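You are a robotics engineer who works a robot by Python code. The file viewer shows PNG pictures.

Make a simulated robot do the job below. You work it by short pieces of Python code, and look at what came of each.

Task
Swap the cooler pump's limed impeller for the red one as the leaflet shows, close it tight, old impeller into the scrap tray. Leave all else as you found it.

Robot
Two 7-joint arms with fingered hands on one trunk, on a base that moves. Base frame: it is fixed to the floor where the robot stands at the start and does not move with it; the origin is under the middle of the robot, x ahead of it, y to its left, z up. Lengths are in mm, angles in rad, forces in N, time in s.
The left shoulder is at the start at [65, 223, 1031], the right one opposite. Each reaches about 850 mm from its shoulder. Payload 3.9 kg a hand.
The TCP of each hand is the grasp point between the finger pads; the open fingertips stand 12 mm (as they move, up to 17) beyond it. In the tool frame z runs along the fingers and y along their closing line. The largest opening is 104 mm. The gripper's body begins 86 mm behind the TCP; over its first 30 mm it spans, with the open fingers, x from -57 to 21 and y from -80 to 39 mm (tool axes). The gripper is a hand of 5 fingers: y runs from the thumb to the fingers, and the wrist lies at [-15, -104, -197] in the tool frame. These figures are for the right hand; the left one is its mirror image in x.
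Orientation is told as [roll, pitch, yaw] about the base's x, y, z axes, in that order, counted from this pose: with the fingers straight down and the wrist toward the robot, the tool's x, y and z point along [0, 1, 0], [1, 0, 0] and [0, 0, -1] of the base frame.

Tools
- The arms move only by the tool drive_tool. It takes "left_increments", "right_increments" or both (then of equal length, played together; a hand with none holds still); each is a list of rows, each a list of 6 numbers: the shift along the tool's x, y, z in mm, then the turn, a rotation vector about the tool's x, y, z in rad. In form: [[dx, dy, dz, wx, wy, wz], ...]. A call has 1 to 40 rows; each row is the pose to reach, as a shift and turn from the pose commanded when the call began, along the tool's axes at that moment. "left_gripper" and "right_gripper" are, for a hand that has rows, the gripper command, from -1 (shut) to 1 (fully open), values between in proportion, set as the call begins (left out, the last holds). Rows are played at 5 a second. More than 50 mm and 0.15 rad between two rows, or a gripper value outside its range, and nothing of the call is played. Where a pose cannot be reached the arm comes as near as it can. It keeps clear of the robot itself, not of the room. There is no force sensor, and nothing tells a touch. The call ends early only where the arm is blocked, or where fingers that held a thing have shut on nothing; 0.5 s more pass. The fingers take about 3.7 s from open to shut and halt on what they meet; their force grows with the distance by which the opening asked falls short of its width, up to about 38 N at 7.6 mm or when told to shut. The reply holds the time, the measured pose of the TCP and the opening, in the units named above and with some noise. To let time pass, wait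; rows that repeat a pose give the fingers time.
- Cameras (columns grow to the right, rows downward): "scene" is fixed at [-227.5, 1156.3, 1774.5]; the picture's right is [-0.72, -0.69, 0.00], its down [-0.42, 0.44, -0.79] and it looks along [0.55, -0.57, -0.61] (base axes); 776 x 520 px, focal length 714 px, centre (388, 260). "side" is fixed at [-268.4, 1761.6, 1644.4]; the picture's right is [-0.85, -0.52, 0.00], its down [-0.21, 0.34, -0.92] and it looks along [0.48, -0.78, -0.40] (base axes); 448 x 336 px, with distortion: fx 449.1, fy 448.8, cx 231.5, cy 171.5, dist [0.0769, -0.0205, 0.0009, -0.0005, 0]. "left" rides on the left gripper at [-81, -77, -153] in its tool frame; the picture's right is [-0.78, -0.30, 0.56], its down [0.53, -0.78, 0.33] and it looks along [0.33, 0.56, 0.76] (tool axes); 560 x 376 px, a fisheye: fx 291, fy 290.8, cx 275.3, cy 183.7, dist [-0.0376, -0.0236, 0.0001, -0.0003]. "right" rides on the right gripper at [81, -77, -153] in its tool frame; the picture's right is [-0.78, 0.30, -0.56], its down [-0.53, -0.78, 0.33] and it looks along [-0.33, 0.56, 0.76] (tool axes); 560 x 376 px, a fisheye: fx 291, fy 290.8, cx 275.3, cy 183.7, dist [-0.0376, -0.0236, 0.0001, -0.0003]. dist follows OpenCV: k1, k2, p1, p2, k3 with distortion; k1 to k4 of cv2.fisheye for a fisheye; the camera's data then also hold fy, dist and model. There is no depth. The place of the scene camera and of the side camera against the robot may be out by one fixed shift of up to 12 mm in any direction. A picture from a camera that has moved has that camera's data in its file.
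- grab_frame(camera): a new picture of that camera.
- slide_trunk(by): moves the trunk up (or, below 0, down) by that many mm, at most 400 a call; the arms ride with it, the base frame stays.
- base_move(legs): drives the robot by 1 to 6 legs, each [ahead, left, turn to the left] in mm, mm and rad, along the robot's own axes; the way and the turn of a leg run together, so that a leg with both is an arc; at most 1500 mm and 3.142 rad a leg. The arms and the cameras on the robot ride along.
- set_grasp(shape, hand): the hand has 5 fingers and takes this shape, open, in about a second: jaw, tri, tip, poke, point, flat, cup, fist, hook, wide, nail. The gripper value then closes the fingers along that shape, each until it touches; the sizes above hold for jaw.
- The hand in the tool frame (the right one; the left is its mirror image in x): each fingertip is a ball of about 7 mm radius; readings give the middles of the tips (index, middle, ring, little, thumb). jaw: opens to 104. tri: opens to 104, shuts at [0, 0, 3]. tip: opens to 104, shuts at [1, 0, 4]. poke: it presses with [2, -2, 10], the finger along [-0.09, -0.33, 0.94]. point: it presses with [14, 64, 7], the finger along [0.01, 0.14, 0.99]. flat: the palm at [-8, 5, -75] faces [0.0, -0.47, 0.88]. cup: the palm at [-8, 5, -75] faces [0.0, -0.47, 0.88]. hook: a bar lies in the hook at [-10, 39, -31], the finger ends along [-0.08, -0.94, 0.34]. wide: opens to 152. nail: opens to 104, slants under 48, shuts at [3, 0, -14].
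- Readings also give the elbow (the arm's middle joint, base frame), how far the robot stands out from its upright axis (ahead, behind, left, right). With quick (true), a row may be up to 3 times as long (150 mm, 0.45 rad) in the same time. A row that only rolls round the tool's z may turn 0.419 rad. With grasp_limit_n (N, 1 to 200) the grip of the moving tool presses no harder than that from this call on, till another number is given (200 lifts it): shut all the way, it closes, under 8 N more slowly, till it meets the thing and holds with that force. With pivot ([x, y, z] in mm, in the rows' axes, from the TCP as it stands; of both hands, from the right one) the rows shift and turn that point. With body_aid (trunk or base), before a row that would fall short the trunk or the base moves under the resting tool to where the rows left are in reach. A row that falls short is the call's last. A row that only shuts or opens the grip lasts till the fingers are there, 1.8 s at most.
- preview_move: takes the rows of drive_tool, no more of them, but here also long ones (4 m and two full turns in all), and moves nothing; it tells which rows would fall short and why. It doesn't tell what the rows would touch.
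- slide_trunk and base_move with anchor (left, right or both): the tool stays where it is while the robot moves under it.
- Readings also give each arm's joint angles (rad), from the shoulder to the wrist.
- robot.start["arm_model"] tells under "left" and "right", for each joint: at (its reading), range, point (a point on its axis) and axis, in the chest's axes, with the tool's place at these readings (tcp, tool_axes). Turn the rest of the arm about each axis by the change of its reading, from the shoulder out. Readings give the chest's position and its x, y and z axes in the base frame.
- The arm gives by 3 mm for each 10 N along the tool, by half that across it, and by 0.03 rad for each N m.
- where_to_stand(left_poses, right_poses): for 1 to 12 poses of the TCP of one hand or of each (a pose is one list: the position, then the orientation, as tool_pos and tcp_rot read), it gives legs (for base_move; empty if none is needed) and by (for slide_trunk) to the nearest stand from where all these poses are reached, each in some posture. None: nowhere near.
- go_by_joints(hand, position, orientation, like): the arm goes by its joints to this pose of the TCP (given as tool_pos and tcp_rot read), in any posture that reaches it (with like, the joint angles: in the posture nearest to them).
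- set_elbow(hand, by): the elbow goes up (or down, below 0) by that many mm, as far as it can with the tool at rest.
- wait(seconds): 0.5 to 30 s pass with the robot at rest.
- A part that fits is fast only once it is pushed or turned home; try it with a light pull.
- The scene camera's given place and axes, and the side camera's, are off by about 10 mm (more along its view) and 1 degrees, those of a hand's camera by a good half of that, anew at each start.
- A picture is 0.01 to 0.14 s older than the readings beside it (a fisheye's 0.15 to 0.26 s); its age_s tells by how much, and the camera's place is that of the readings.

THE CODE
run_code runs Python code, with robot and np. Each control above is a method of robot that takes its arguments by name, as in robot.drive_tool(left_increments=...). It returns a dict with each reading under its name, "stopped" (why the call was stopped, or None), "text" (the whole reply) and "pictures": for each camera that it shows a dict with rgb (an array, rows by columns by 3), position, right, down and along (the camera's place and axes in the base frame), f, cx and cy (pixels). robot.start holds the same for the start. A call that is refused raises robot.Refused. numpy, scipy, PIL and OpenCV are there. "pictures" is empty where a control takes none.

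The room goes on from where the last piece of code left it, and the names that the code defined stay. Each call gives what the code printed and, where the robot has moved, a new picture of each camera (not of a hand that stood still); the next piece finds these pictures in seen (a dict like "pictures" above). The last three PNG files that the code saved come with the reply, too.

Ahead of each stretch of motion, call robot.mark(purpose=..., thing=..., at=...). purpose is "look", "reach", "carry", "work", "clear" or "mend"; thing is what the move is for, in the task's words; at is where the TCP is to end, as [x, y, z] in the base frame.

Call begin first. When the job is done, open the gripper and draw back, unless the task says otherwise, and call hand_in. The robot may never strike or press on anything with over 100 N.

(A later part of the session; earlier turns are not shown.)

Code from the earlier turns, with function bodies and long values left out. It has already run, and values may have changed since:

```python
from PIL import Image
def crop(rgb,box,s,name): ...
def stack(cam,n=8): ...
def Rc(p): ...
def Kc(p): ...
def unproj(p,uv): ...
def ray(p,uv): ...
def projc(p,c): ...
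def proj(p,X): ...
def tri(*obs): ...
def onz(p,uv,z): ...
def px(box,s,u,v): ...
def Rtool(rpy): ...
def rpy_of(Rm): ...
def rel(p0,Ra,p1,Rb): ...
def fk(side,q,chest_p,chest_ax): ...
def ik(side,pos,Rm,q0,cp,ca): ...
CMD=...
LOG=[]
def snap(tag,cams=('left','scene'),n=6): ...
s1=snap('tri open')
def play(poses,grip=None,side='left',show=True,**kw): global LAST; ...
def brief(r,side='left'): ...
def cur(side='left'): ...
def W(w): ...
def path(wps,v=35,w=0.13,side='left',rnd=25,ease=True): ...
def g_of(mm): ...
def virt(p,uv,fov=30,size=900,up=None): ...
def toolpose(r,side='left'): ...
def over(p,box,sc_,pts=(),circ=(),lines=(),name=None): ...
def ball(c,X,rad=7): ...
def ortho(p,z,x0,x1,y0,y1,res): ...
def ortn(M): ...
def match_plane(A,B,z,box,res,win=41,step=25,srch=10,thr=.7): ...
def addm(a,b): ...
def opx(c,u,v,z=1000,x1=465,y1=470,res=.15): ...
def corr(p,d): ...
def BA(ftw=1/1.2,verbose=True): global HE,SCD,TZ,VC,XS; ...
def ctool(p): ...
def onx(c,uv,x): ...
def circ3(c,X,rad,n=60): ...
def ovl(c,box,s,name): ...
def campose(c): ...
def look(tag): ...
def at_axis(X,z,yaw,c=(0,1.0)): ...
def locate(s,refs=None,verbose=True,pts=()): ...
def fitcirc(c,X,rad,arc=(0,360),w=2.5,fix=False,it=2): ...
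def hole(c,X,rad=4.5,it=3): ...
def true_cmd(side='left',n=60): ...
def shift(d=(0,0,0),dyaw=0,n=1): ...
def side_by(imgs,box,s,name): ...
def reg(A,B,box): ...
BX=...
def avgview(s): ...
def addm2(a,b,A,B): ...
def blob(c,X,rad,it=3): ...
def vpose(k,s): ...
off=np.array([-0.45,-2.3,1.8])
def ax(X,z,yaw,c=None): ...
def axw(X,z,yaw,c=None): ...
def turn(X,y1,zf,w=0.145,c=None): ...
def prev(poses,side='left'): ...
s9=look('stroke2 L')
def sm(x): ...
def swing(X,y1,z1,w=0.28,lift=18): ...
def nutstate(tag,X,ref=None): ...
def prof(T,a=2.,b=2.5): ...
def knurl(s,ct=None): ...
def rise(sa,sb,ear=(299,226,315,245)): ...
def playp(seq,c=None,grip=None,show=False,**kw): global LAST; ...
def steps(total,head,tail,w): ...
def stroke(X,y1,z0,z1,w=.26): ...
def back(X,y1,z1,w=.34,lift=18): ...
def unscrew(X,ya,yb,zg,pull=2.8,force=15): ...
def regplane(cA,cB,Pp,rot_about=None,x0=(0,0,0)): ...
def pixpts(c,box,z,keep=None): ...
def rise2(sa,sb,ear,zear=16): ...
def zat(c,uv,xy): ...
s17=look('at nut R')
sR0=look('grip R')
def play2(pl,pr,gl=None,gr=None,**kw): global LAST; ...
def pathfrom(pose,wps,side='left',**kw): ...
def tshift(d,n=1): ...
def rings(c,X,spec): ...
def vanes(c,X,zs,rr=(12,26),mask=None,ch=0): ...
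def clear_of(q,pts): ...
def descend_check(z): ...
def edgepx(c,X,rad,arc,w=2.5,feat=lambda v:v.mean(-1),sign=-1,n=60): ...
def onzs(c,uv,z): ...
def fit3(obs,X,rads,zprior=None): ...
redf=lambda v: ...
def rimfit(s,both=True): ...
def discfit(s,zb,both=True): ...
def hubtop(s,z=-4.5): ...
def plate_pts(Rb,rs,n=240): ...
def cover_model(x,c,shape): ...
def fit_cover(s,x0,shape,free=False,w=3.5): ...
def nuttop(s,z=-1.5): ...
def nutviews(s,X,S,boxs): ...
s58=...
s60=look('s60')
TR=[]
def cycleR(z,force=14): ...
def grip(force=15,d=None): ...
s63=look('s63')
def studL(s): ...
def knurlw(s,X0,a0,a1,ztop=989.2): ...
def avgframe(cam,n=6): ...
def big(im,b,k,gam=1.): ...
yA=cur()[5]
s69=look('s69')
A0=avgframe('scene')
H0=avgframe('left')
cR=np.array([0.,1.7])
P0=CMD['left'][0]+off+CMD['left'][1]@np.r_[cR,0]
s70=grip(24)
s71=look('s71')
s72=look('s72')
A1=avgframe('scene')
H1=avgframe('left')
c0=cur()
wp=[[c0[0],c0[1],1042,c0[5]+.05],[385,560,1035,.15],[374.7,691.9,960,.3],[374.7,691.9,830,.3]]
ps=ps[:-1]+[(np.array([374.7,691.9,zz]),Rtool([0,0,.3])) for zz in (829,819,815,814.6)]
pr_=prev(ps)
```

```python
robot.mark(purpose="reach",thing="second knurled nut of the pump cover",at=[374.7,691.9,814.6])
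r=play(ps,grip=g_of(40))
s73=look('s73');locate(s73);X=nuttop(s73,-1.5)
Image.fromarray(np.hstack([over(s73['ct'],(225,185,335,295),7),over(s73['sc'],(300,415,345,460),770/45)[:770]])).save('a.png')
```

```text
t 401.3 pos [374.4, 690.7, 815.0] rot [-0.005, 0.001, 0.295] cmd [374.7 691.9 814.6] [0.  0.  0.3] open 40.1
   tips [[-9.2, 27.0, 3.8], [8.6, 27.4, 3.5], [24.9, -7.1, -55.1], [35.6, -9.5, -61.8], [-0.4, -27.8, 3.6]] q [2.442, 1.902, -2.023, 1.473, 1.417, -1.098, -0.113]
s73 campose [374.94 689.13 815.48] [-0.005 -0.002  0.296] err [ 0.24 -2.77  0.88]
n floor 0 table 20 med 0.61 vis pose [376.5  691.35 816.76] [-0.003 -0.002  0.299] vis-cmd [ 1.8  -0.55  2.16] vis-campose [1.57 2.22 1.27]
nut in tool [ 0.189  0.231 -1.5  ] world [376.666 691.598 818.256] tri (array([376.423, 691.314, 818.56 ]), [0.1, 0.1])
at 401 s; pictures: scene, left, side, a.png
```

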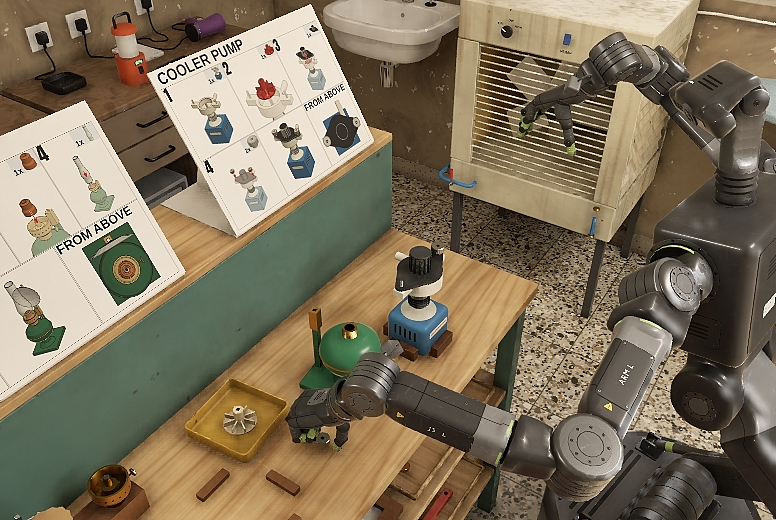

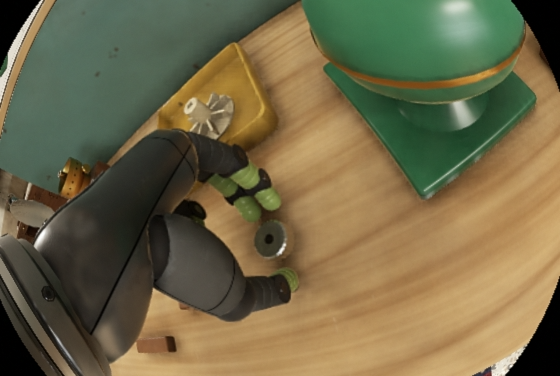

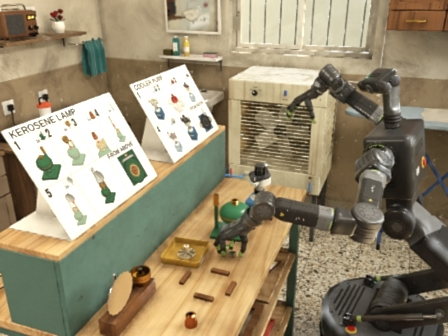

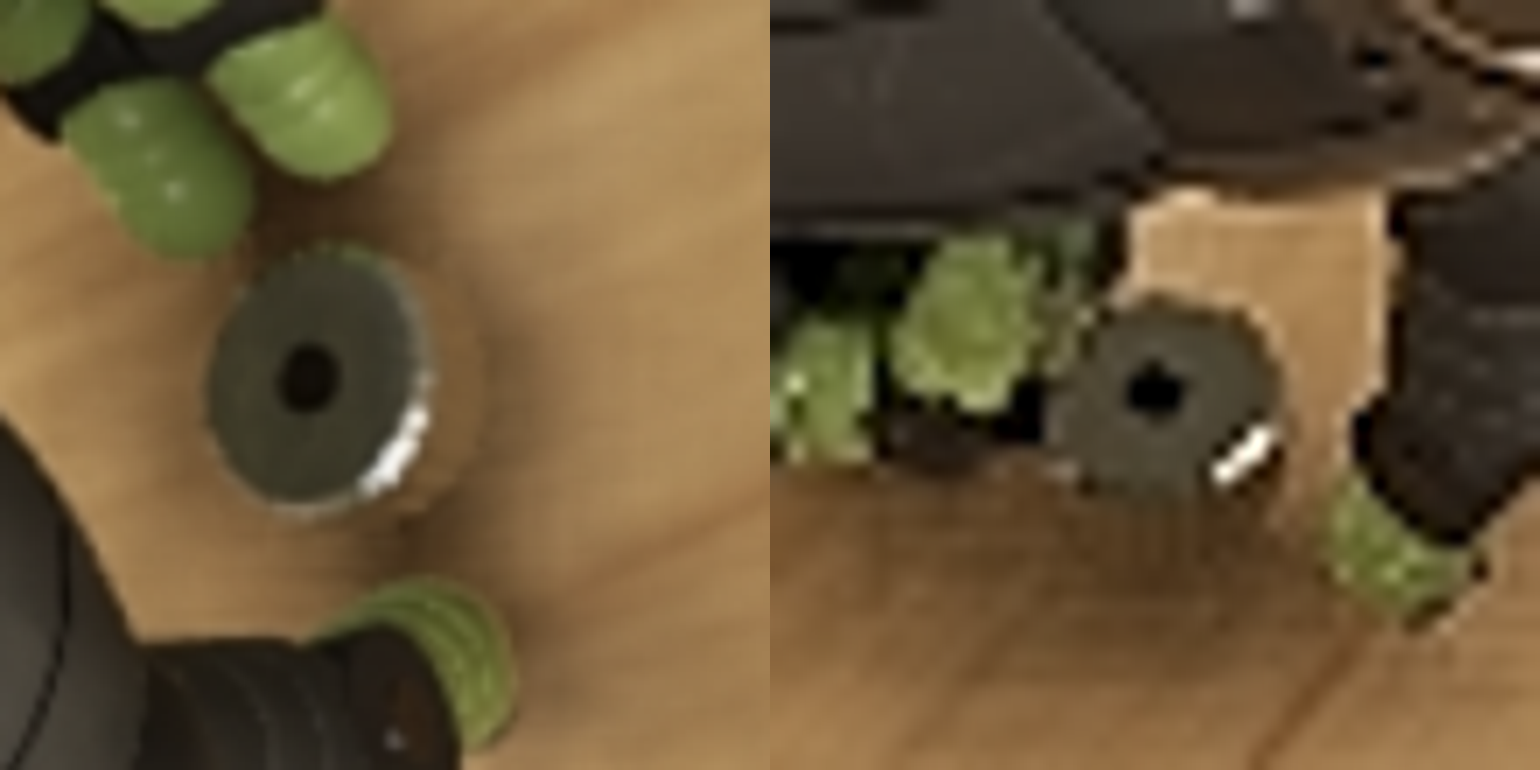

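```python
d=CMD['left'][1]@np.array([-.3,-1.6,-.4]);print(d)
s74=grip(14,d=d);X=nuttop(s74,-1.3)
ct=s74['ct'];h=hole(ct,[1,1,-1.3])
Image.fromarray(np.hstack([over(ct,(225,185,335,295),7,lines=rings(ct,h,[(h[2],11.3),(h[2]+10,12.5)])),over(s74['sc'],(300,415,345,460),770/45)[:770]])).save('a.png')
```

```text
[-1.44  -0.759  0.4  ]
grip campose [374.3  689.47 815.67] [-0.004 -0.005  0.296] err [ 1.04 -1.67  0.67]
  pv [375.159 690.362 815.93 ] open 17.0 nut in tool [ 1.669  0.384 -1.   ] [[-10.3, 14.7, 3.5], [8.9, 14.9, 4.5]] [-0.1, -18.0, 2.5]
nut in tool [ 1.5    0.238 -1.3  ] world [374.942 691.868 817.226] tri (array([374.65 , 691.233, 818.149]), [0.0, 0.0])
at 403 s; pictures: scene, left, side, a.png
```

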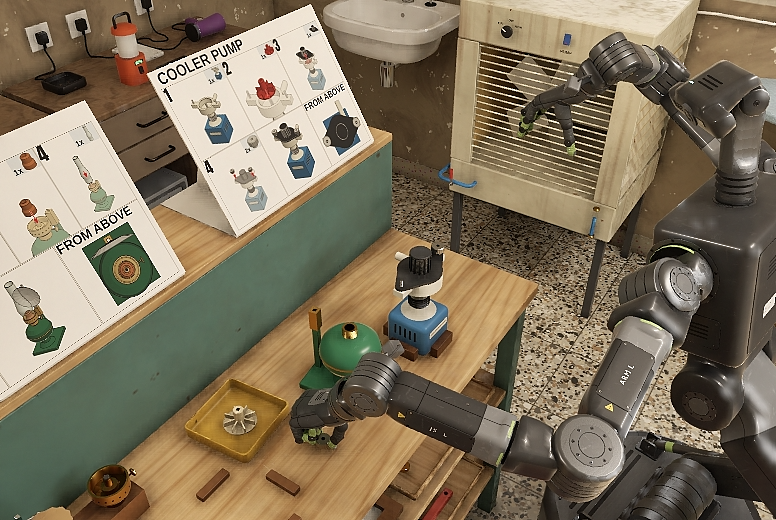

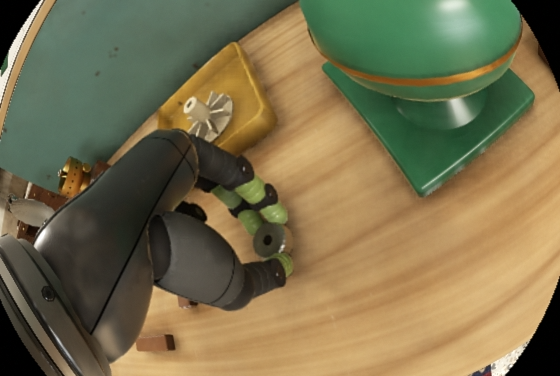

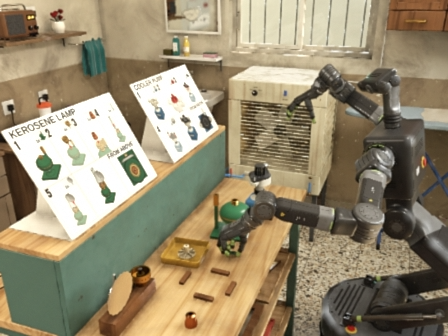

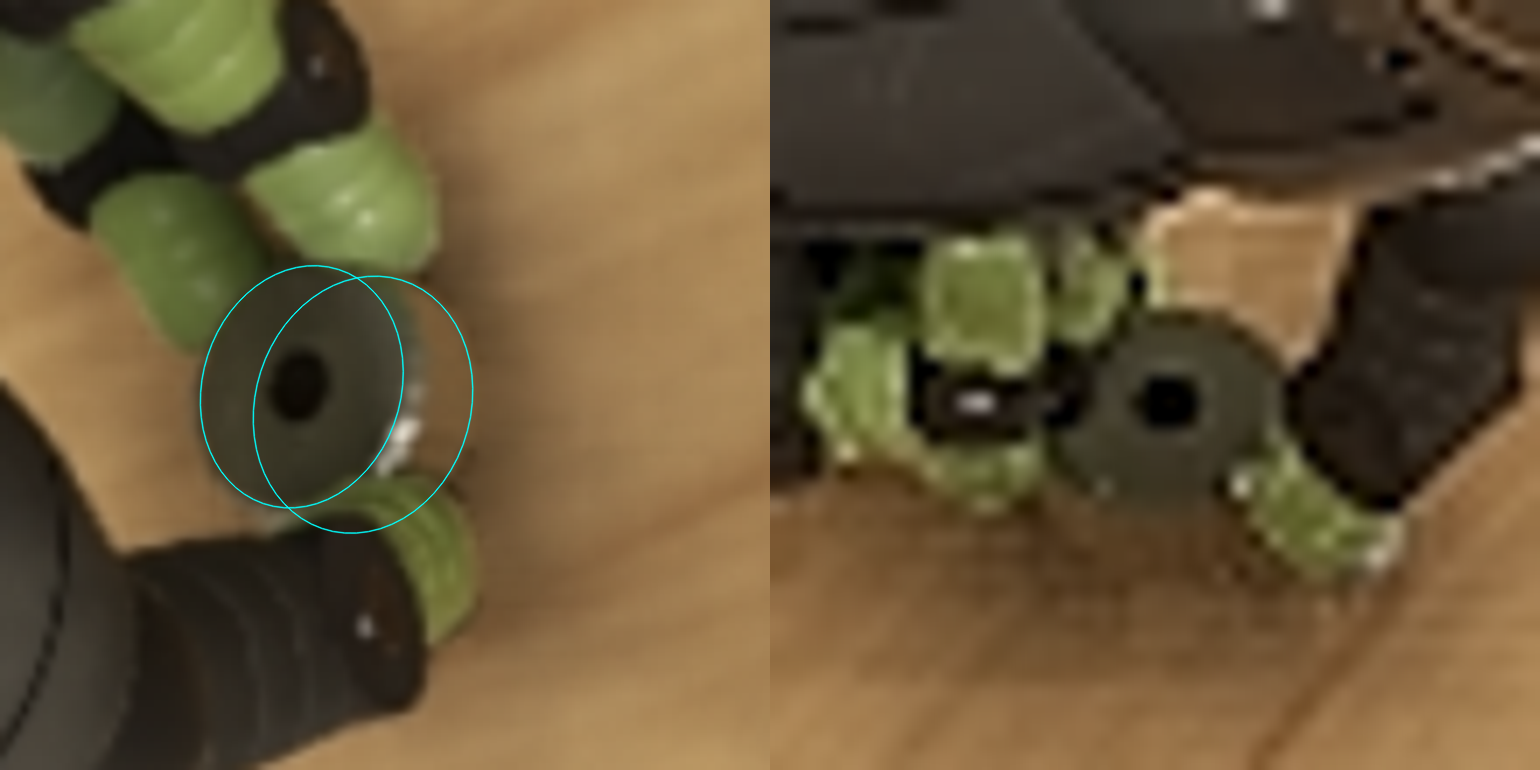

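```python
for k in ('earL','body'):
    print(k,[reg(s1['scene']['rgb'],s['scene']['rgb'],BX[k]) for s in (s72,s74)])
bs=(397,278,407,290)
for nm,s in (('s17',s17),('sR0',sR0),('s60',s60),('TR',TR[-1][0]),('s63',s63)): print(nm,reg(s['scene']['rgb'],s74['scene']['rgb'],bs),reg(s['scene']['rgb'],s74['scene']['rgb'],(392,276,412,300)))
for X in ([425.7,447.7,985.5],[426.7,447.7,985.5],[425.7,448.7,985.5]): print(proj(s74['sc'],np.array(X)))
NRt=hole(s74['sc'],[444.2,327.9,989.15]);print('right nut',NRt)
SLg=np.array([425.8,446.8,985.5])
Image.fromarray(np.hstack([over(s72['cv'],(165,320,215,370),14,lines=rings(s72['cv'],SLg,[(985.5,2.5),(971.6,2.5)])),over(s74['sc'],(385,268,420,303),20,lines=rings(s74['sc'],SLg,[(985.5,2.5),(971.6,2.5)]))])).save('a.png')
cL=np.array([1.0,-.2]);c0=cur()
e=axw(SLg,1006,2.42,cL)
wp=[[c0[0],c0[1],860,.4],[c0[0]+2,c0[1]-5,965,.85],[395,570,1035,1.5],[e[0],e[1],1035,2.3],e]
ps=path(wp,v=40,w=.145,rnd=35);ps.append((ps[-1][0]-[0,0,.3],ps[-1][1]))
for p,Rm in ps: print(p.round(1),rpy_of(Rm)[2].round(2))
pr_=prev(ps);print(pr_['text'] if isinstance(pr_,dict) else pr_)
for s in (s9,): print(s['cmd'],s.get('pv'),s['r']['left_joint angles'])
```

```text
earL [(array([-0.93, -0.72]), np.float64(0.25)), (array([-0.98, -0.72]), np.float64(0.25))]
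body [(array([-0.57, -0.05]), np.float64(0.11)), (array([-0.55, -0.15]), np.float64(0.42))]
s17 (array([-0.12, -0.54]), np.float64(0.42)) (array([-0.04, -0.81]), np.float64(0.28))
sR0 (array([-0.12, -0.54]), np.float64(0.42)) (array([-0.04, -0.81]), np.float64(0.29))
s60 (array([-1.  , -0.84]), np.float64(0.35)) (array([-0.92, -0.88]), np.float64(0.21))
TR (array([ 0.01, -0.8 ]), np.float64(0.44)) (array([ 0.05, -0.67]), np.float64(0.26))
s63 (array([ 0.05, -0.07]), np.float64(0.31)) (array([ 0.25, -0.34]), np.float64(0.21))
[[401.112 280.255]]
[[400.695 280.007]]
[[400.725 280.512]]
right nut [444.4  327.79 989.15]
[373.3 691.1 830.8] 0.34
[373.4 690.7 862.2] 0.42
[374.  689.3 898.3] 0.56
[374.6 687.7 931.6] 0.71
[376.3 679.5 960. ] 0.85
[379.6 660.5 980.2] 0.99
[383.9 635.2 995.7] 1.14
[ 388.3  609.7 1011.1] 1.28
[ 392.7  584.6 1024.9] 1.42
[ 397.7  561.2 1032.4] 1.56
[ 403.2  539.1 1034.9] 1.71
[ 408.9  517.6 1035. ] 1.85
[ 414.5  496.2 1035. ] 1.99
[ 420.1  475.  1034.7] 2.13
[ 425.1  456.3 1030. ] 2.28
[ 426.8  450.  1016.4] 2.37
[ 426.8  450.  1004.2] 2.42
[ 426.8  450.  1003.9] 2.42
every row is in reach
[428.495 449.183 990.4     0.      0.      2.42 ] [427.56  446.464 989.081] [-0.314, 2.409, 0.405, 1.552, 2.028, -1.95, 2.681]
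at 403 s; pictures: scene, side, a.png
```

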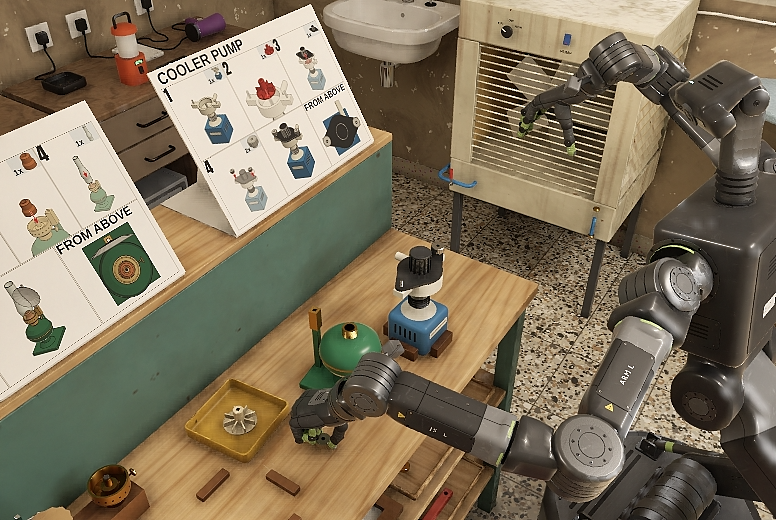

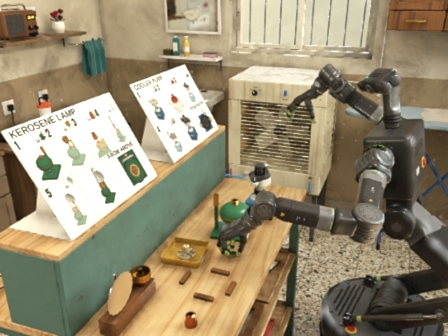

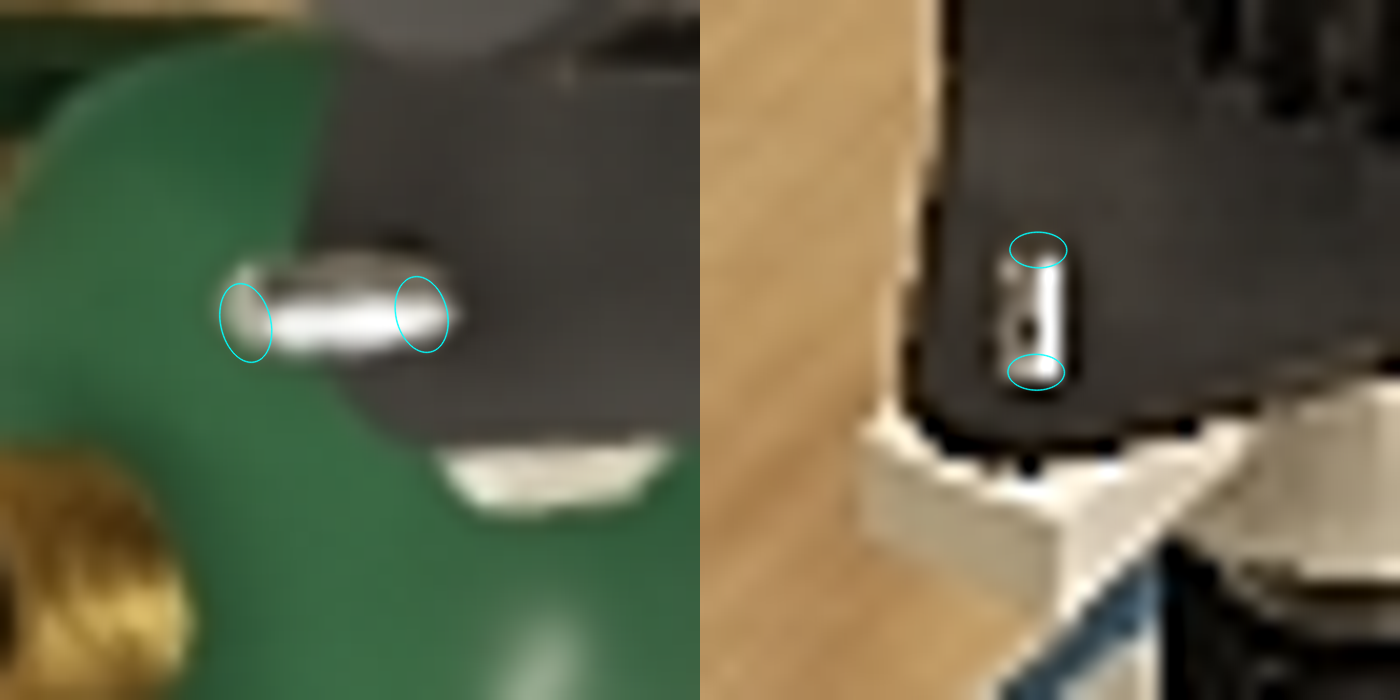

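```python
SLg=np.array([426.6,446.5,985.5])
e=axw(SLg,1007,2.42,cL)
wp=[[c0[0],c0[1],860,.4],[c0[0]+2,c0[1]-5,965,.85],[395,570,1035,1.5],[e[0],e[1],1035,2.3],e]
ps=path(wp,v=40,w=.145,rnd=35);ps.append((ps[-1][0]-[0,0,.3],ps[-1][1]))
pr_=prev(ps+[ax(SLg,991,y,cL) for y in np.linspace(2.42,-.72,12)]);txt=pr_['text'] if isinstance(pr_,dict) else pr_;print(txt)
assert 'every row' in txt
robot.mark(purpose="carry",thing="second knurled nut to the left stud of the pump",at=[427.5,449.5,988.])
r=play(ps)
s75=look('s75');locate(s75);X=nuttop(s75,-2.2);nutviews(s75,X,SLg,(380,250,424,296))
```

```text
every row is in reach
t 408.9 pos [428.0, 448.4, 1006.0] rot [0.002, 0.003, 2.422] cmd [ 427.6  449.7 1004.9] [0.   0.   2.42] open 17.5
   tips [[-8.9, 13.3, 4.1], [8.9, 14.9, 4.5], [25.2, -3.4, -66.2], [37.3, -5.4, -71.2], [-0.1, -18.0, 2.5]] q [-0.267, 2.478, 0.316, 1.522, 2.086, -1.918, 2.623]
s75 campose [ 425.6   448.73 1006.47] [ 0.004 -0.     2.421] err [-1.96 -0.95  1.57]
n floor 5 table 70 med 0.25 vis pose [ 427.02  449.56 1007.43] [ 0.002 -0.007  2.414] vis-cmd [-0.54 -0.13  2.53] vis-campose [1.42 0.83 0.96]
nut in tool [ 1.395 -0.134 -2.2  ] world [ 426.206  448.418 1009.634] tri (array([ 426.644,  448.686, 1009.937]), [0.3, 0.3])
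at 409 s; pictures: scene, left, side, a.png, b.png
```

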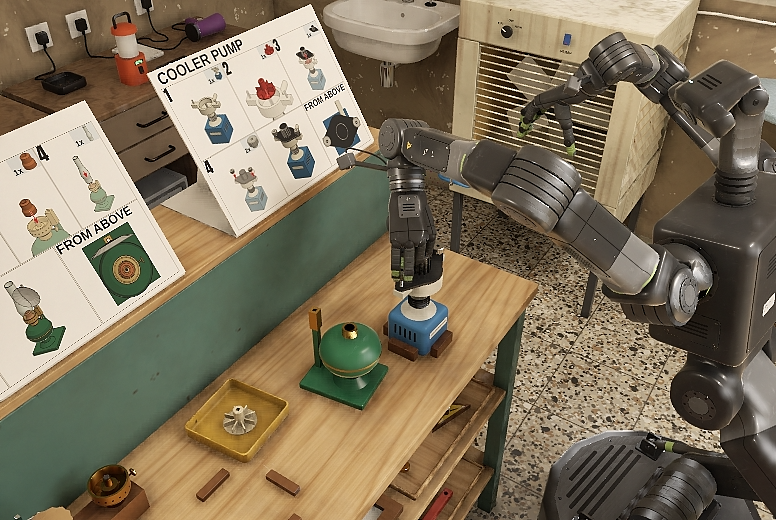

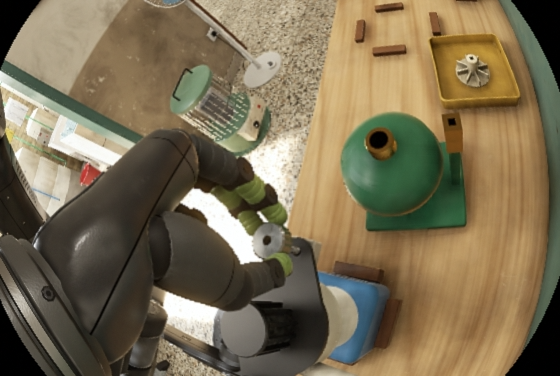

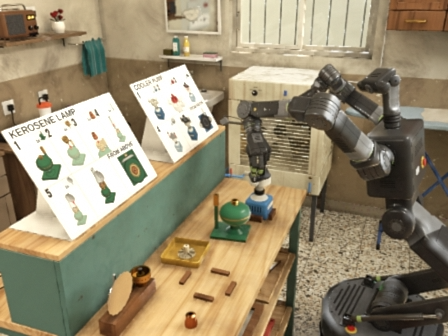

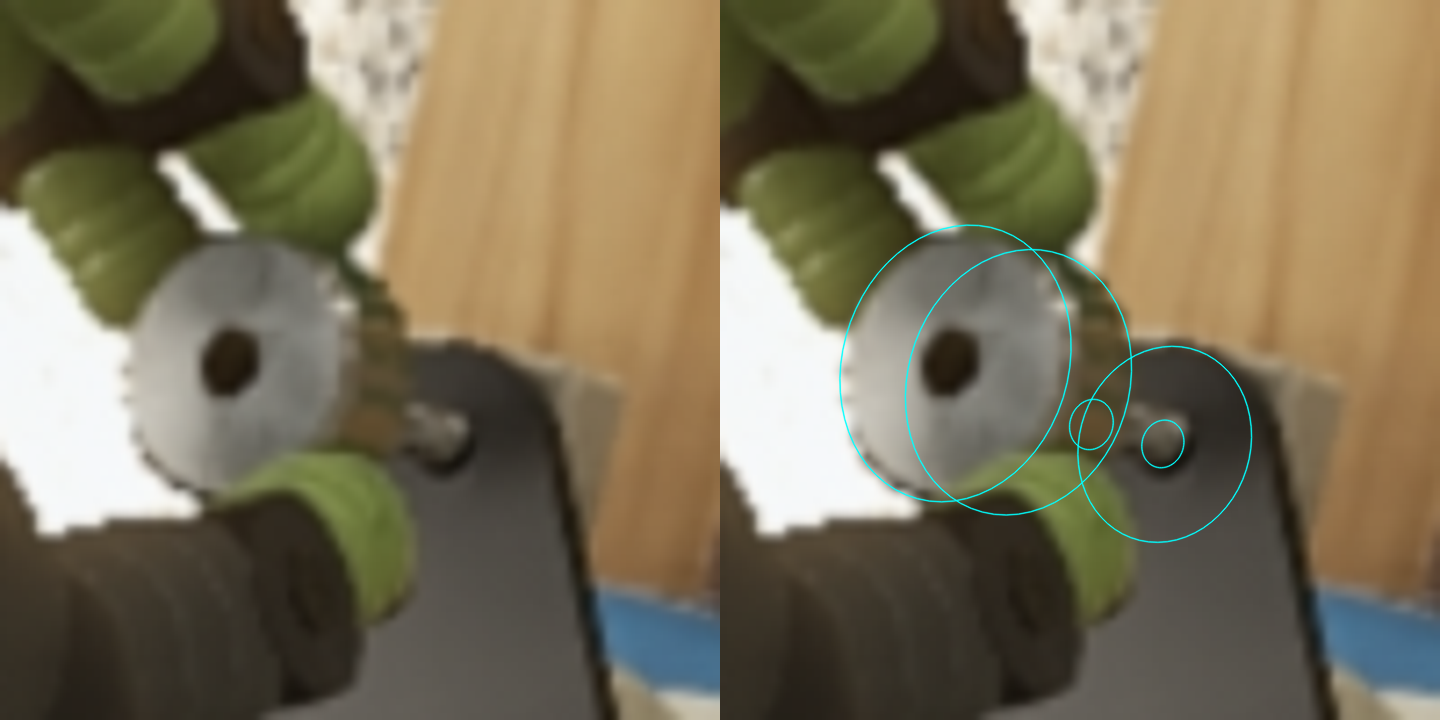

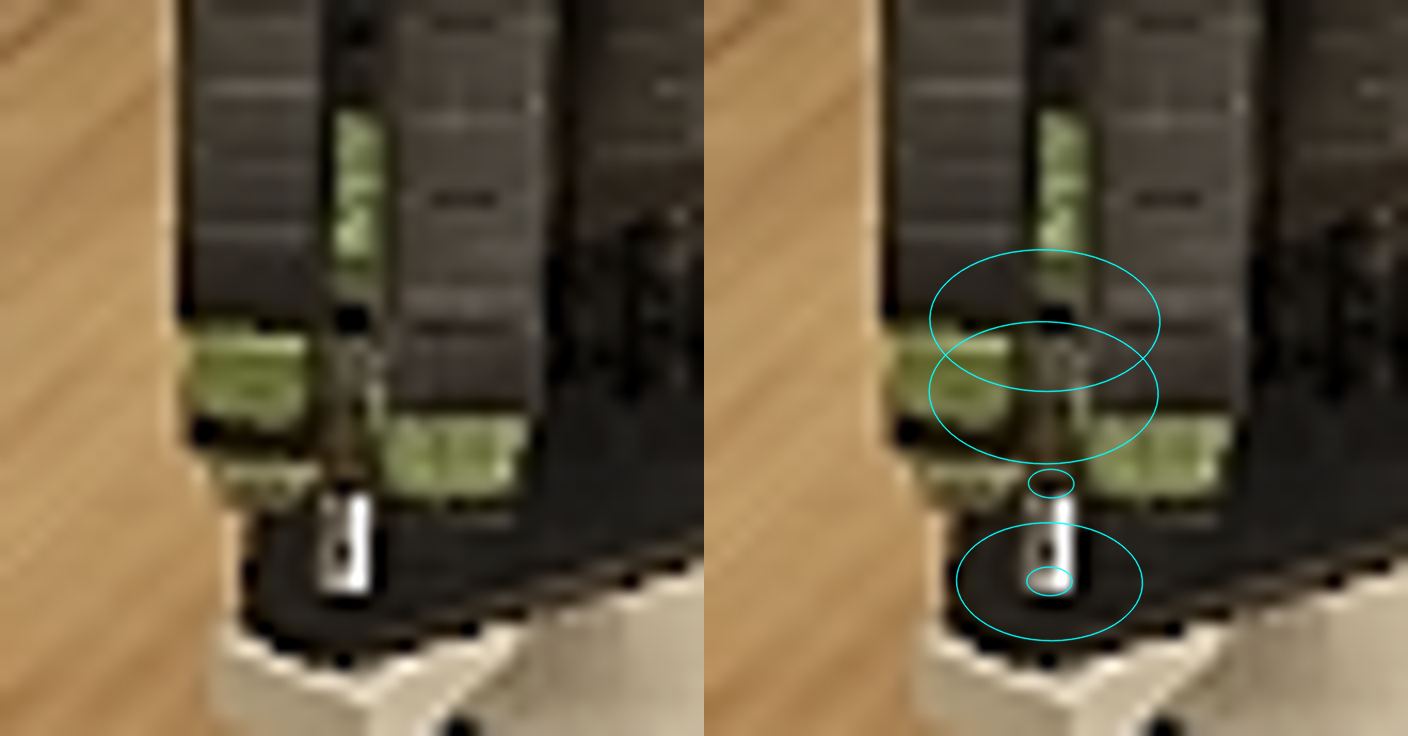

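```python
A0=avgframe('scene');H0=avgframe('left')
np.set_printoptions(linewidth=200)
print(np.arange(396,408));print(A0[267:289,396:408].mean(2).round().astype(int))
ct=dict(s75['ct']);ct['rgb']=big(H0,(0,0,560,376),1,.7)
for zt in (-2.2,-1.2):
    h=hole(s75['ct'],[1.2,0,zt]);print(h)
zb=1007.2-971.6
ln=rings(ct,h,[(h[2],11.3),(h[2]+10,12.5),(zb-14,2.5),(zb,2.5)])
Image.fromarray(np.hstack([over(ct,(245,215,325,275),11),over(ct,(245,215,325,275),11,lines=ln)])).save('a.png')
o=ortho(ct,zb,-12,12,-12,12,.04);o=o.copy();o[300,::4]=255;o[::4,300]=255
Image.fromarray(o).save('b.png')
print(proj(s75['sc'],np.array([[426.6,446.5,z] for z in (971.6,978,985.5,1009)])))
```

```text
[396 397 398 399 400 401 402 403 404 405 406 407]
[[ 38  37  35  36  53  80  73  66  42  58  60  65]
 [ 35  35  34  34  38  69  80  81  39  78  88  84]
 [ 25  28  27  34  27   2   0  63  41  63  70  71]
 [  7  18  14  21  35   1   0  40  63  51  32  29]
 [149 153 163  46  64  68  90  51  67  58  67  57]
 [ 75  81  79  24  47  80  62  98  64  50  55  50]
 [ 93  92  76  41  44  77  68  79  39  50  56  48]
 [ 76  96 110  41  48  59  61 128  50  51  54  38]
 [ 99 101  97  22  30  49  16 109  35  33  23  20]
 [ 78  78  41  14  34  60  40  99  84 122  91 104]
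 [  8  10  17  14  47  60  43  52  93 119 120  82]
 [ 36  48  13  34  29  51  29  40 108 113 104  87]
 [116 122 148 134  42  61  58  22  96 116 134 101]
 [ 81  62 110  44  37   2  32  33  65 102 109 110]
 [ 65  82  51  15 122  80 255  39   9  18  30  55]
 [ 11  22  24  29  69 101 255  45  25  42  30  40]
 [ 19  33  30  24  85 110 255   7  20  34  32  32]
 [ 22  33  26  34 104  22 255   3  23  34  32  34]
 [ 25  31  26  44 105 106 255  11  20  26  25  25]
 [ 30  33  27  35 129 187 255   1  27  34  31  35]
 [ 27  31  30  25  11   1   5  15  27  27  27  26]
 [ 18  31  35  36  29  28  27  26  22  18  34  43]]
[ 1.396 -0.134 -2.2  ]
[ 1.965  0.364 -1.2  ]
[[401.093 285.836]
 [401.142 283.032]
 [401.201 279.724]
 [401.386 269.202]]
at 409 s; pictures: a.png, b.png
```

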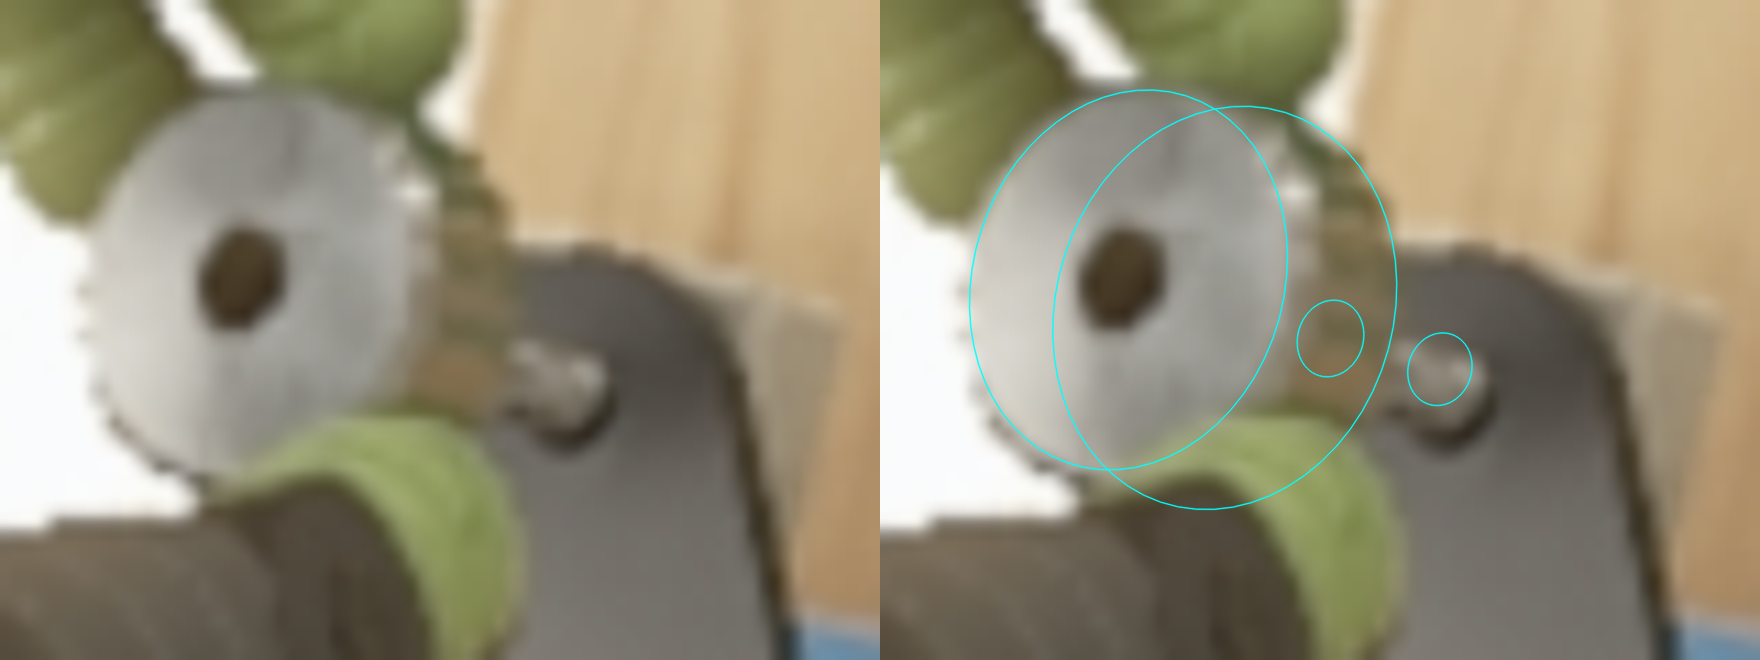

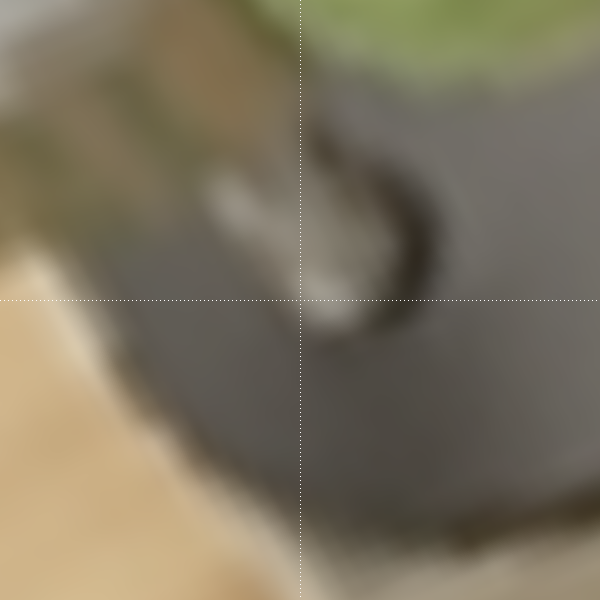

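```python
c0=cur();Rm=CMD['left'][1];dxy=np.array([1.15,-.95])
ps=[(np.r_[c0[:2]+dxy,c0[2]-dz],Rm) for dz in (1.5,3.5,5.5,7.5,9.5,12,14.2,15.8,16.6,16.7)]
r=play(ps)
s76=look('s76');locate(s76);X=nuttop(s76,-1.4);nutviews(s76,X,SLg,(380,255,424,301))
```

```text
t 411.1 pos [427.7, 449.0, 991.6] rot [0.002, 0.002, 2.421] cmd [428.7 448.7 988.2] [0.   0.   2.42] open 17.1
   tips [[-8.4, 14.5, 4.0], [8.9, 14.9, 4.5], [25.2, -3.4, -66.2], [37.3, -5.4, -71.2], [-1.2, -16.8, 1.8]] q [-0.29, 2.471, 0.312, 1.543, 2.082, -1.885, 2.646]
s76 campose [426.41 448.27 990.8 ] [0.003 0.    2.421] err [-2.3  -0.47  2.6 ]
n floor 4 table 97 med 0.27 vis pose [427.37 447.92 990.52] [0.003 0.001 2.42 ] vis-cmd [-1.34 -0.81  2.32] vis-campose [ 0.96 -0.35 -0.28]
nut in tool [ 1.749  0.771 -1.4  ] world [425.641 447.121 991.928] tri (array([426.542, 447.267, 993.089]), [0.0, 0.0])
at 411 s; pictures: scene, left, side, a.png, b.png
```

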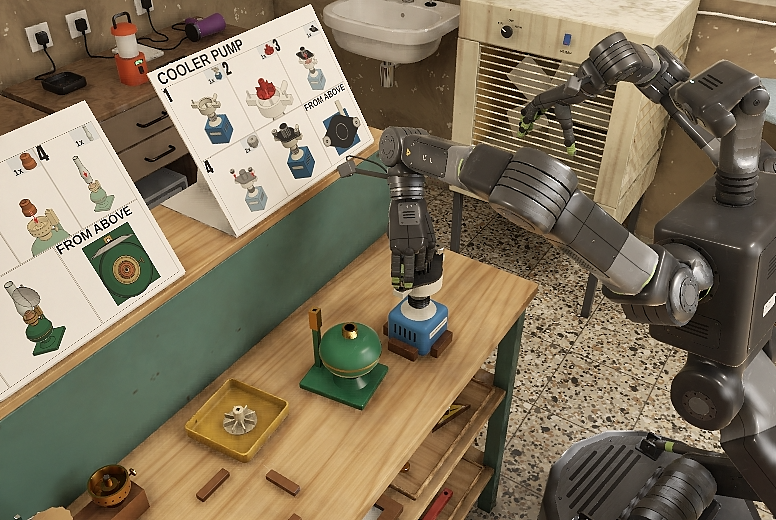

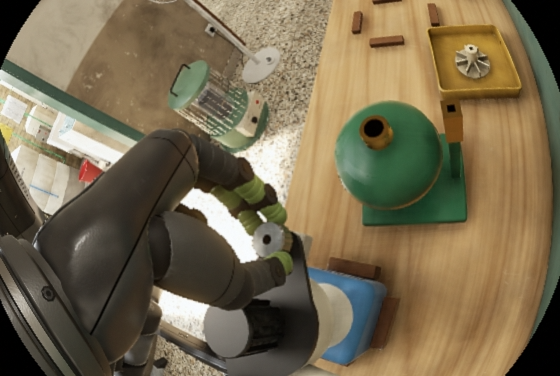

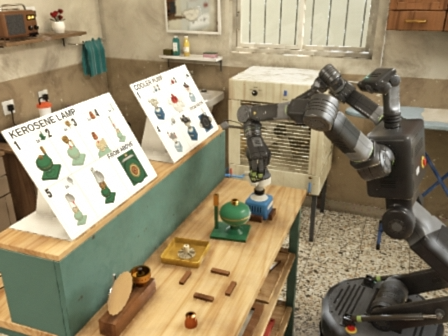

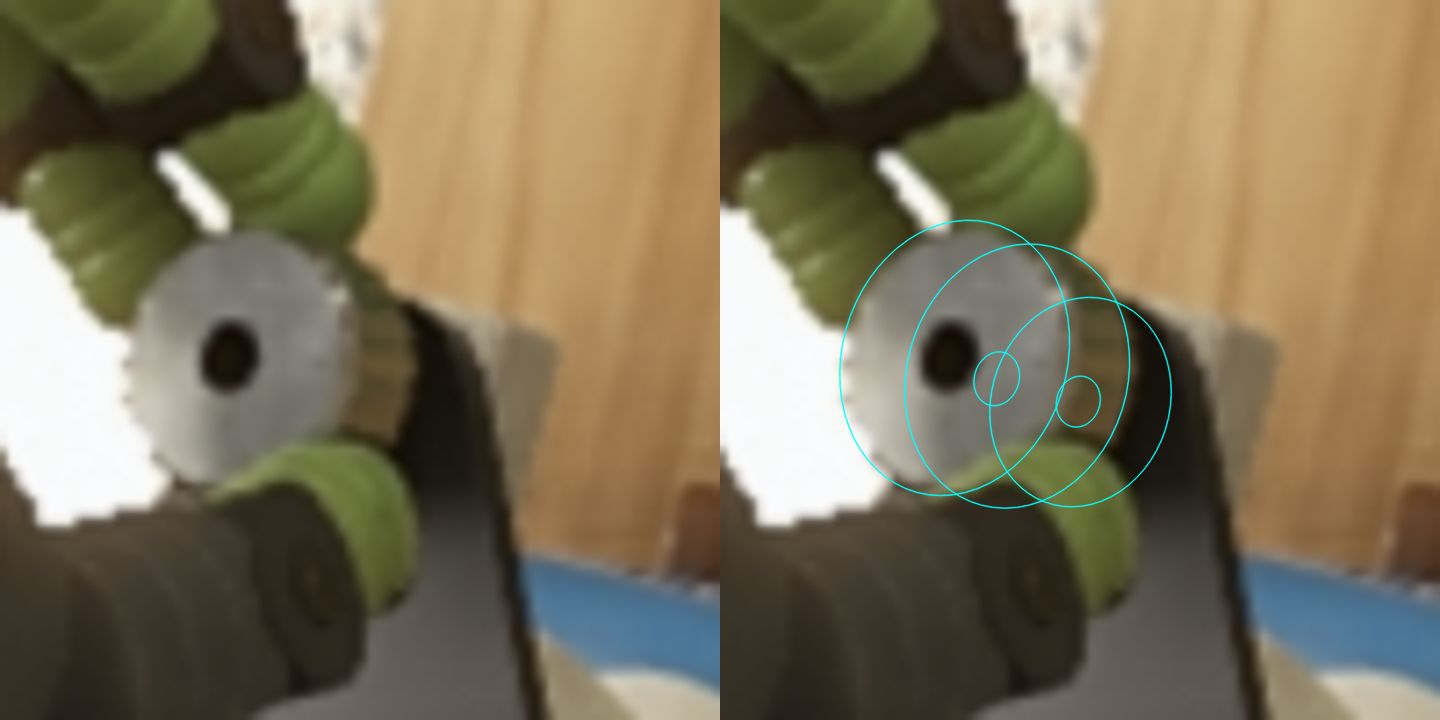

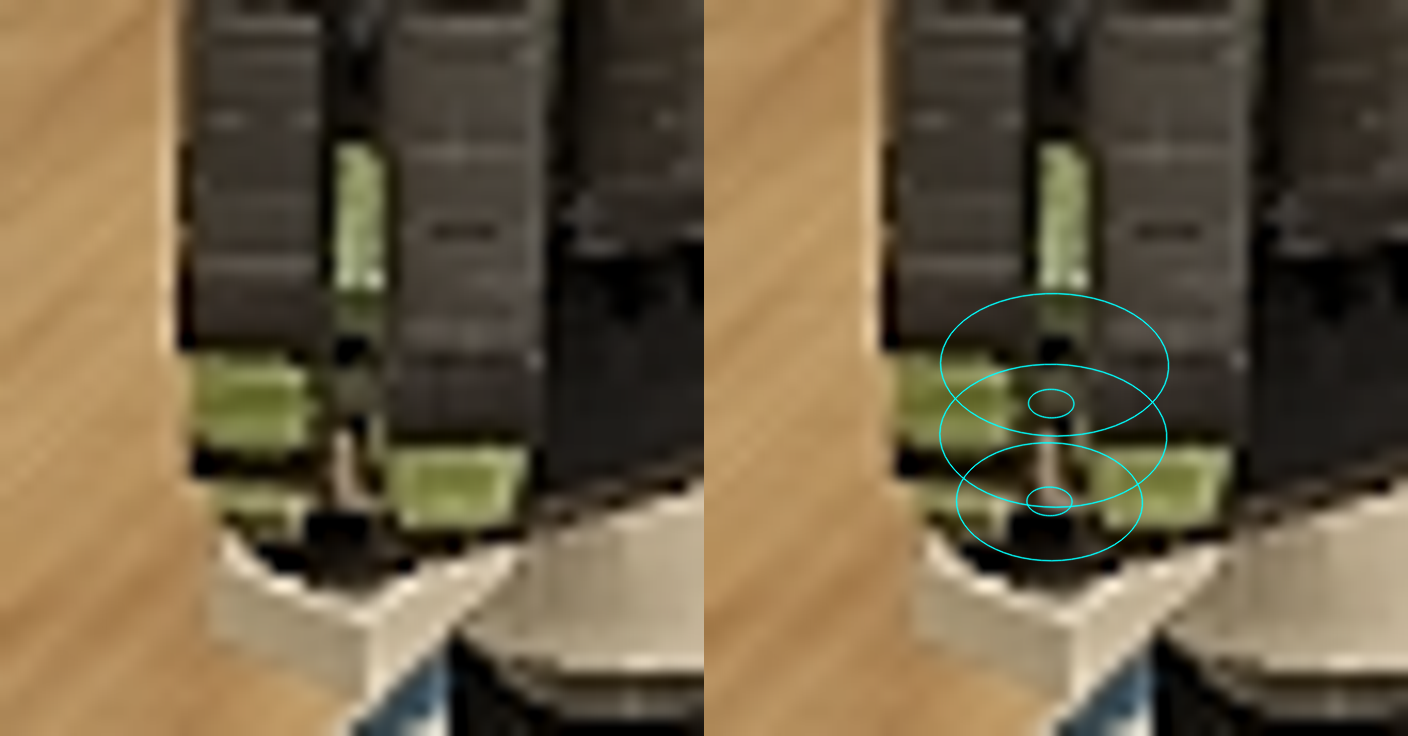

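```python
for k,s in enumerate(LOG):
    if isinstance(s,dict) and 'cmd' in s and 'r' in s and s['r']['t']<107 and 'ct' in s and abs(s['cmd'][1]-449)<8:
        if 'pv' not in s: locate(s,verbose=False)
        print(k,s.get('tag'),s['r']['t'],s['cmd'][[0,1,2,5]].round(2),'vis-cmd',(s['pv']-s['cmd'][:3]).round(2),s['r']['left_opening'],'nut',hole(s['cv'],[424.5,447.1,989.5]).round(1),'c',hole(s['ct'],[1.2,2.5,-1]).round(1),reg(s1['scene']['rgb'],s['scene']['rgb'],BX['body'])[0])
```

```text
3 at nut L 5.3 [423.37 449.57 989.68  -0.68] vis-cmd [-0.25 -2.42  2.2 ] 40.7 nut [425.  446.3 989.5] c [-1.3  0.3 -1. ] [0. 0.]
4 at nut L again 5.3 [423.37 449.57 989.68  -0.68] vis-cmd [-0.28 -2.88  1.97] 40.7 nut [424.2 446.4 989.5] c [-1.3 -0.5 -1. ] [0. 0.]
5 grip nut L 6.4 [423.37 449.57 987.88  -0.68] vis-cmd [-0.5  -2.51  1.72] 21.8 nut [424.7 446.7 989.5] c [ 0.2  1.1 -1. ] [-0.  0.]
6 stroke1 L 10.0 [423.37 449.57 988.88   1.25] vis-cmd [-1.07 -2.86 -0.71] 17.2 nut [421.7 448.3 989.5] c [ 1.3  1.5 -1. ] [-0.61  0.2 ]
7 pull1 L 10.7 [423.37 449.57 991.88   1.25] vis-cmd [ 0.49 -2.56 -2.03] 16.6 nut [423.3 450.3 989.5] c [ 0.8  2.3 -1. ] [-0.57  0.21]
8 released L 12.2 [423.37 449.57 991.88   1.25] vis-cmd [-0.51 -1.98  1.76] 38.6 nut [425.2 447.8 989.5] c [-4.8 -1.5 -1. ] [-0.55  0.17]
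9 grip2 L 17.6 [423.   450.81 986.8   -0.72] vis-cmd [-0.32 -2.59  0.87] 21.4 nut [425.1 447.6 989.5] c [ 1.5  2.7 -1. ] [-0.54  0.18]
10 stroke2 L 22.5 [428.49 449.18 990.4    2.42] vis-cmd [-0.93 -2.72 -1.32] 18.3 nut [425.  447.1 989.5] c [ 0.9  2.  -1. ] [-0.59  0.24]
11 released2 24.0 [428.49 449.18 990.4    2.42] vis-cmd [-1.13 -1.6   1.71] 35.5 nut [424.5 448.  989.5] c [-0.5  0.6 -1. ] [-0.58  0.23]
12 grip3 29.6 [423.   450.81 987.4   -0.72] vis-cmd [-1.24 -2.35  0.68] 20.9 nut [425.6 447.8 989.5] c [ 2.3  3.5 -1. ] [-0.56  0.19]
13 stroke3 L 34.6 [428.49 449.18 990.4    2.42] vis-cmd [-1.4  -2.39 -1.6 ] 18.3 nut [424.1 447.4 989.5] c [ 1.4  2.4 -1. ] [-0.59  0.23]
14 grip 42.8 [423.   450.81 987.8   -0.72] vis-cmd [-0.93 -1.9   0.3 ] 20.5 nut [425.9 447.7 989.5] c [ 1.8  3.8 -1. ] [-0.57  0.21]
15 stroke 48.0 [428.49 449.18 990.7    2.42] vis-cmd [-0.74 -1.92 -0.86] 18.7 nut [423.9 447.9 989.5] c [ 1.3  2.6 -1. ] [-0.61  0.21]
16 grip 56.6 [423.   450.81 988.2   -0.72] vis-cmd [-1.31 -1.43  0.82] 19.0 nut [426.4 447.8 989.5] c [ 1.6  4.3 -1. ] [-0.59  0.18]
17 stroke 61.6 [428.49 449.18 991.1    2.42] vis-cmd [-0.73 -3.89 -2.61] 18.2 nut [424.4 446.5 989.5] c [ 1.3  3.3 -1. ] [-0.65  0.18]
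18 grip 69.8 [423.   450.81 988.6   -0.72] vis-cmd [-0.3  -2.78  1.4 ] 19.5 nut [426.7 447.7 989.5] c [ 1.6  2.4 -1. ] [-0.59  0.18]
19 stroke 74.8 [428.49 449.18 991.5    2.42] vis-cmd [-1.24 -2.77 -2.61] 18.0 nut [424.6 446.6 989.5] c [ 1.4  1.9 -1. ] [-0.59  0.22]
20 pull 75.4 [428.49 449.18 993.8    2.42] vis-cmd [-1.05 -1.69 -2.29] 17.7 nut [423.3 447.7 989.5] c [ 0.8  1.7 -1. ] [-0.58  0.13]
21 grip 82.0 [423.   450.81 989.6   -0.72] vis-cmd [-0.46 -2.47  0.67] 17.6 nut [426.9 447.7 989.5] c [ 1.4  2.8 -1. ] [-0.58  0.16]
22 stroke 85.8 [428.49 449.18 992.9    2.42] vis-cmd [-0.49 -1.38 -0.72] 16.0 nut [423.1 447.6 989.5] c [ 1.4  1.7 -1. ] [-0.66  0.14]
23 grip 92.2 [423.   450.81 989.95  -0.72] vis-cmd [-0.3  -2.75  0.16] 19.8 nut [427.6 447.9 989.5] c [ 2.2  2.9 -1. ] [-0.63  0.14]
24 stroke 96.0 [428.49 449.18 993.65   2.42] vis-cmd [-0.81 -2.5  -1.55] 17.2 nut [422.8 446.4 989.5] c [ 1.4  1.6 -1. ] [-0.58  0.03]
25 grip 102.5 [423.   450.81 990.3   -0.72] vis-cmd [-1.07 -1.94  0.82] 20.1 nut [427.9 448.  989.5] c [ 1.8  3.7 -1. ] [-0.59  0.15]
26 stroke 106.4 [428.49 449.18 994.     2.42] vis-cmd [-1.09 -1.68  1.21] 20.1 nut [419.1 448.  989.5] c [ 1.4  3.1 -1. ] [-0.66  0.17]
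at 411 s; pictures: none, as the robot has not moved
```

```python
robot.mark(purpose="work",thing="left knurled nut of the pump cover (screw it down)",at=[426.,449.,987.])
cL=np.array([1.15,.25])
P0=CMD['left'][0]+off+CMD['left'][1]@np.r_[cL,0];print(P0)
sq=stroke(P0,-.72,0,0,w=.22);P1=np.r_[426.2,447.3,P0[2]-1.6];Pa=P0-[0,0,1.4]
sq=[(Pa+(P1-Pa)*(2.42-y)/3.14,y) for P,y in sq]
r=playp(sq,c=cL,show=True)
s77=look('s77');locate(s77);X=nuttop(s77,-2.5);nutviews(s77,X,SLg,(380,255,424,301))
```

```text
[427.313 445.735 990.   ]
t 415.2 pos [424.9, 447.0, 989.4] rot [0.0, -0.008, -0.726] cmd [425.7 448.9 986.6] [ 0.    0.   -0.72] open 17.8
   tips [[-9.4, 13.6, 4.3], [8.6, 16.0, 3.0], [25.2, -3.4, -66.2], [37.3, -5.4, -71.2], [0.8, -16.9, 2.4]] q [0.904, 1.351, -0.002, 1.693, 1.789, -1.716, -0.419]
s77 campose [426.38 444.95 989.43] [ 0.001 -0.007 -0.724] err [ 0.67 -3.95  2.83]
n floor 418 table 122 med 0.1 vis pose [426.   445.88 988.96] [-0.003 -0.01  -0.725] vis-cmd [ 0.29 -3.02  2.36] vis-campose [-0.38  0.93 -0.47]
nut in tool [ 1.803  0.465 -2.5  ] world [427.525 446.94  991.461] tri (array([429.226, 447.101, 991.321]), [1.3, 1.3])
at 415 s; pictures: scene, left, side, a.png, b.png
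```

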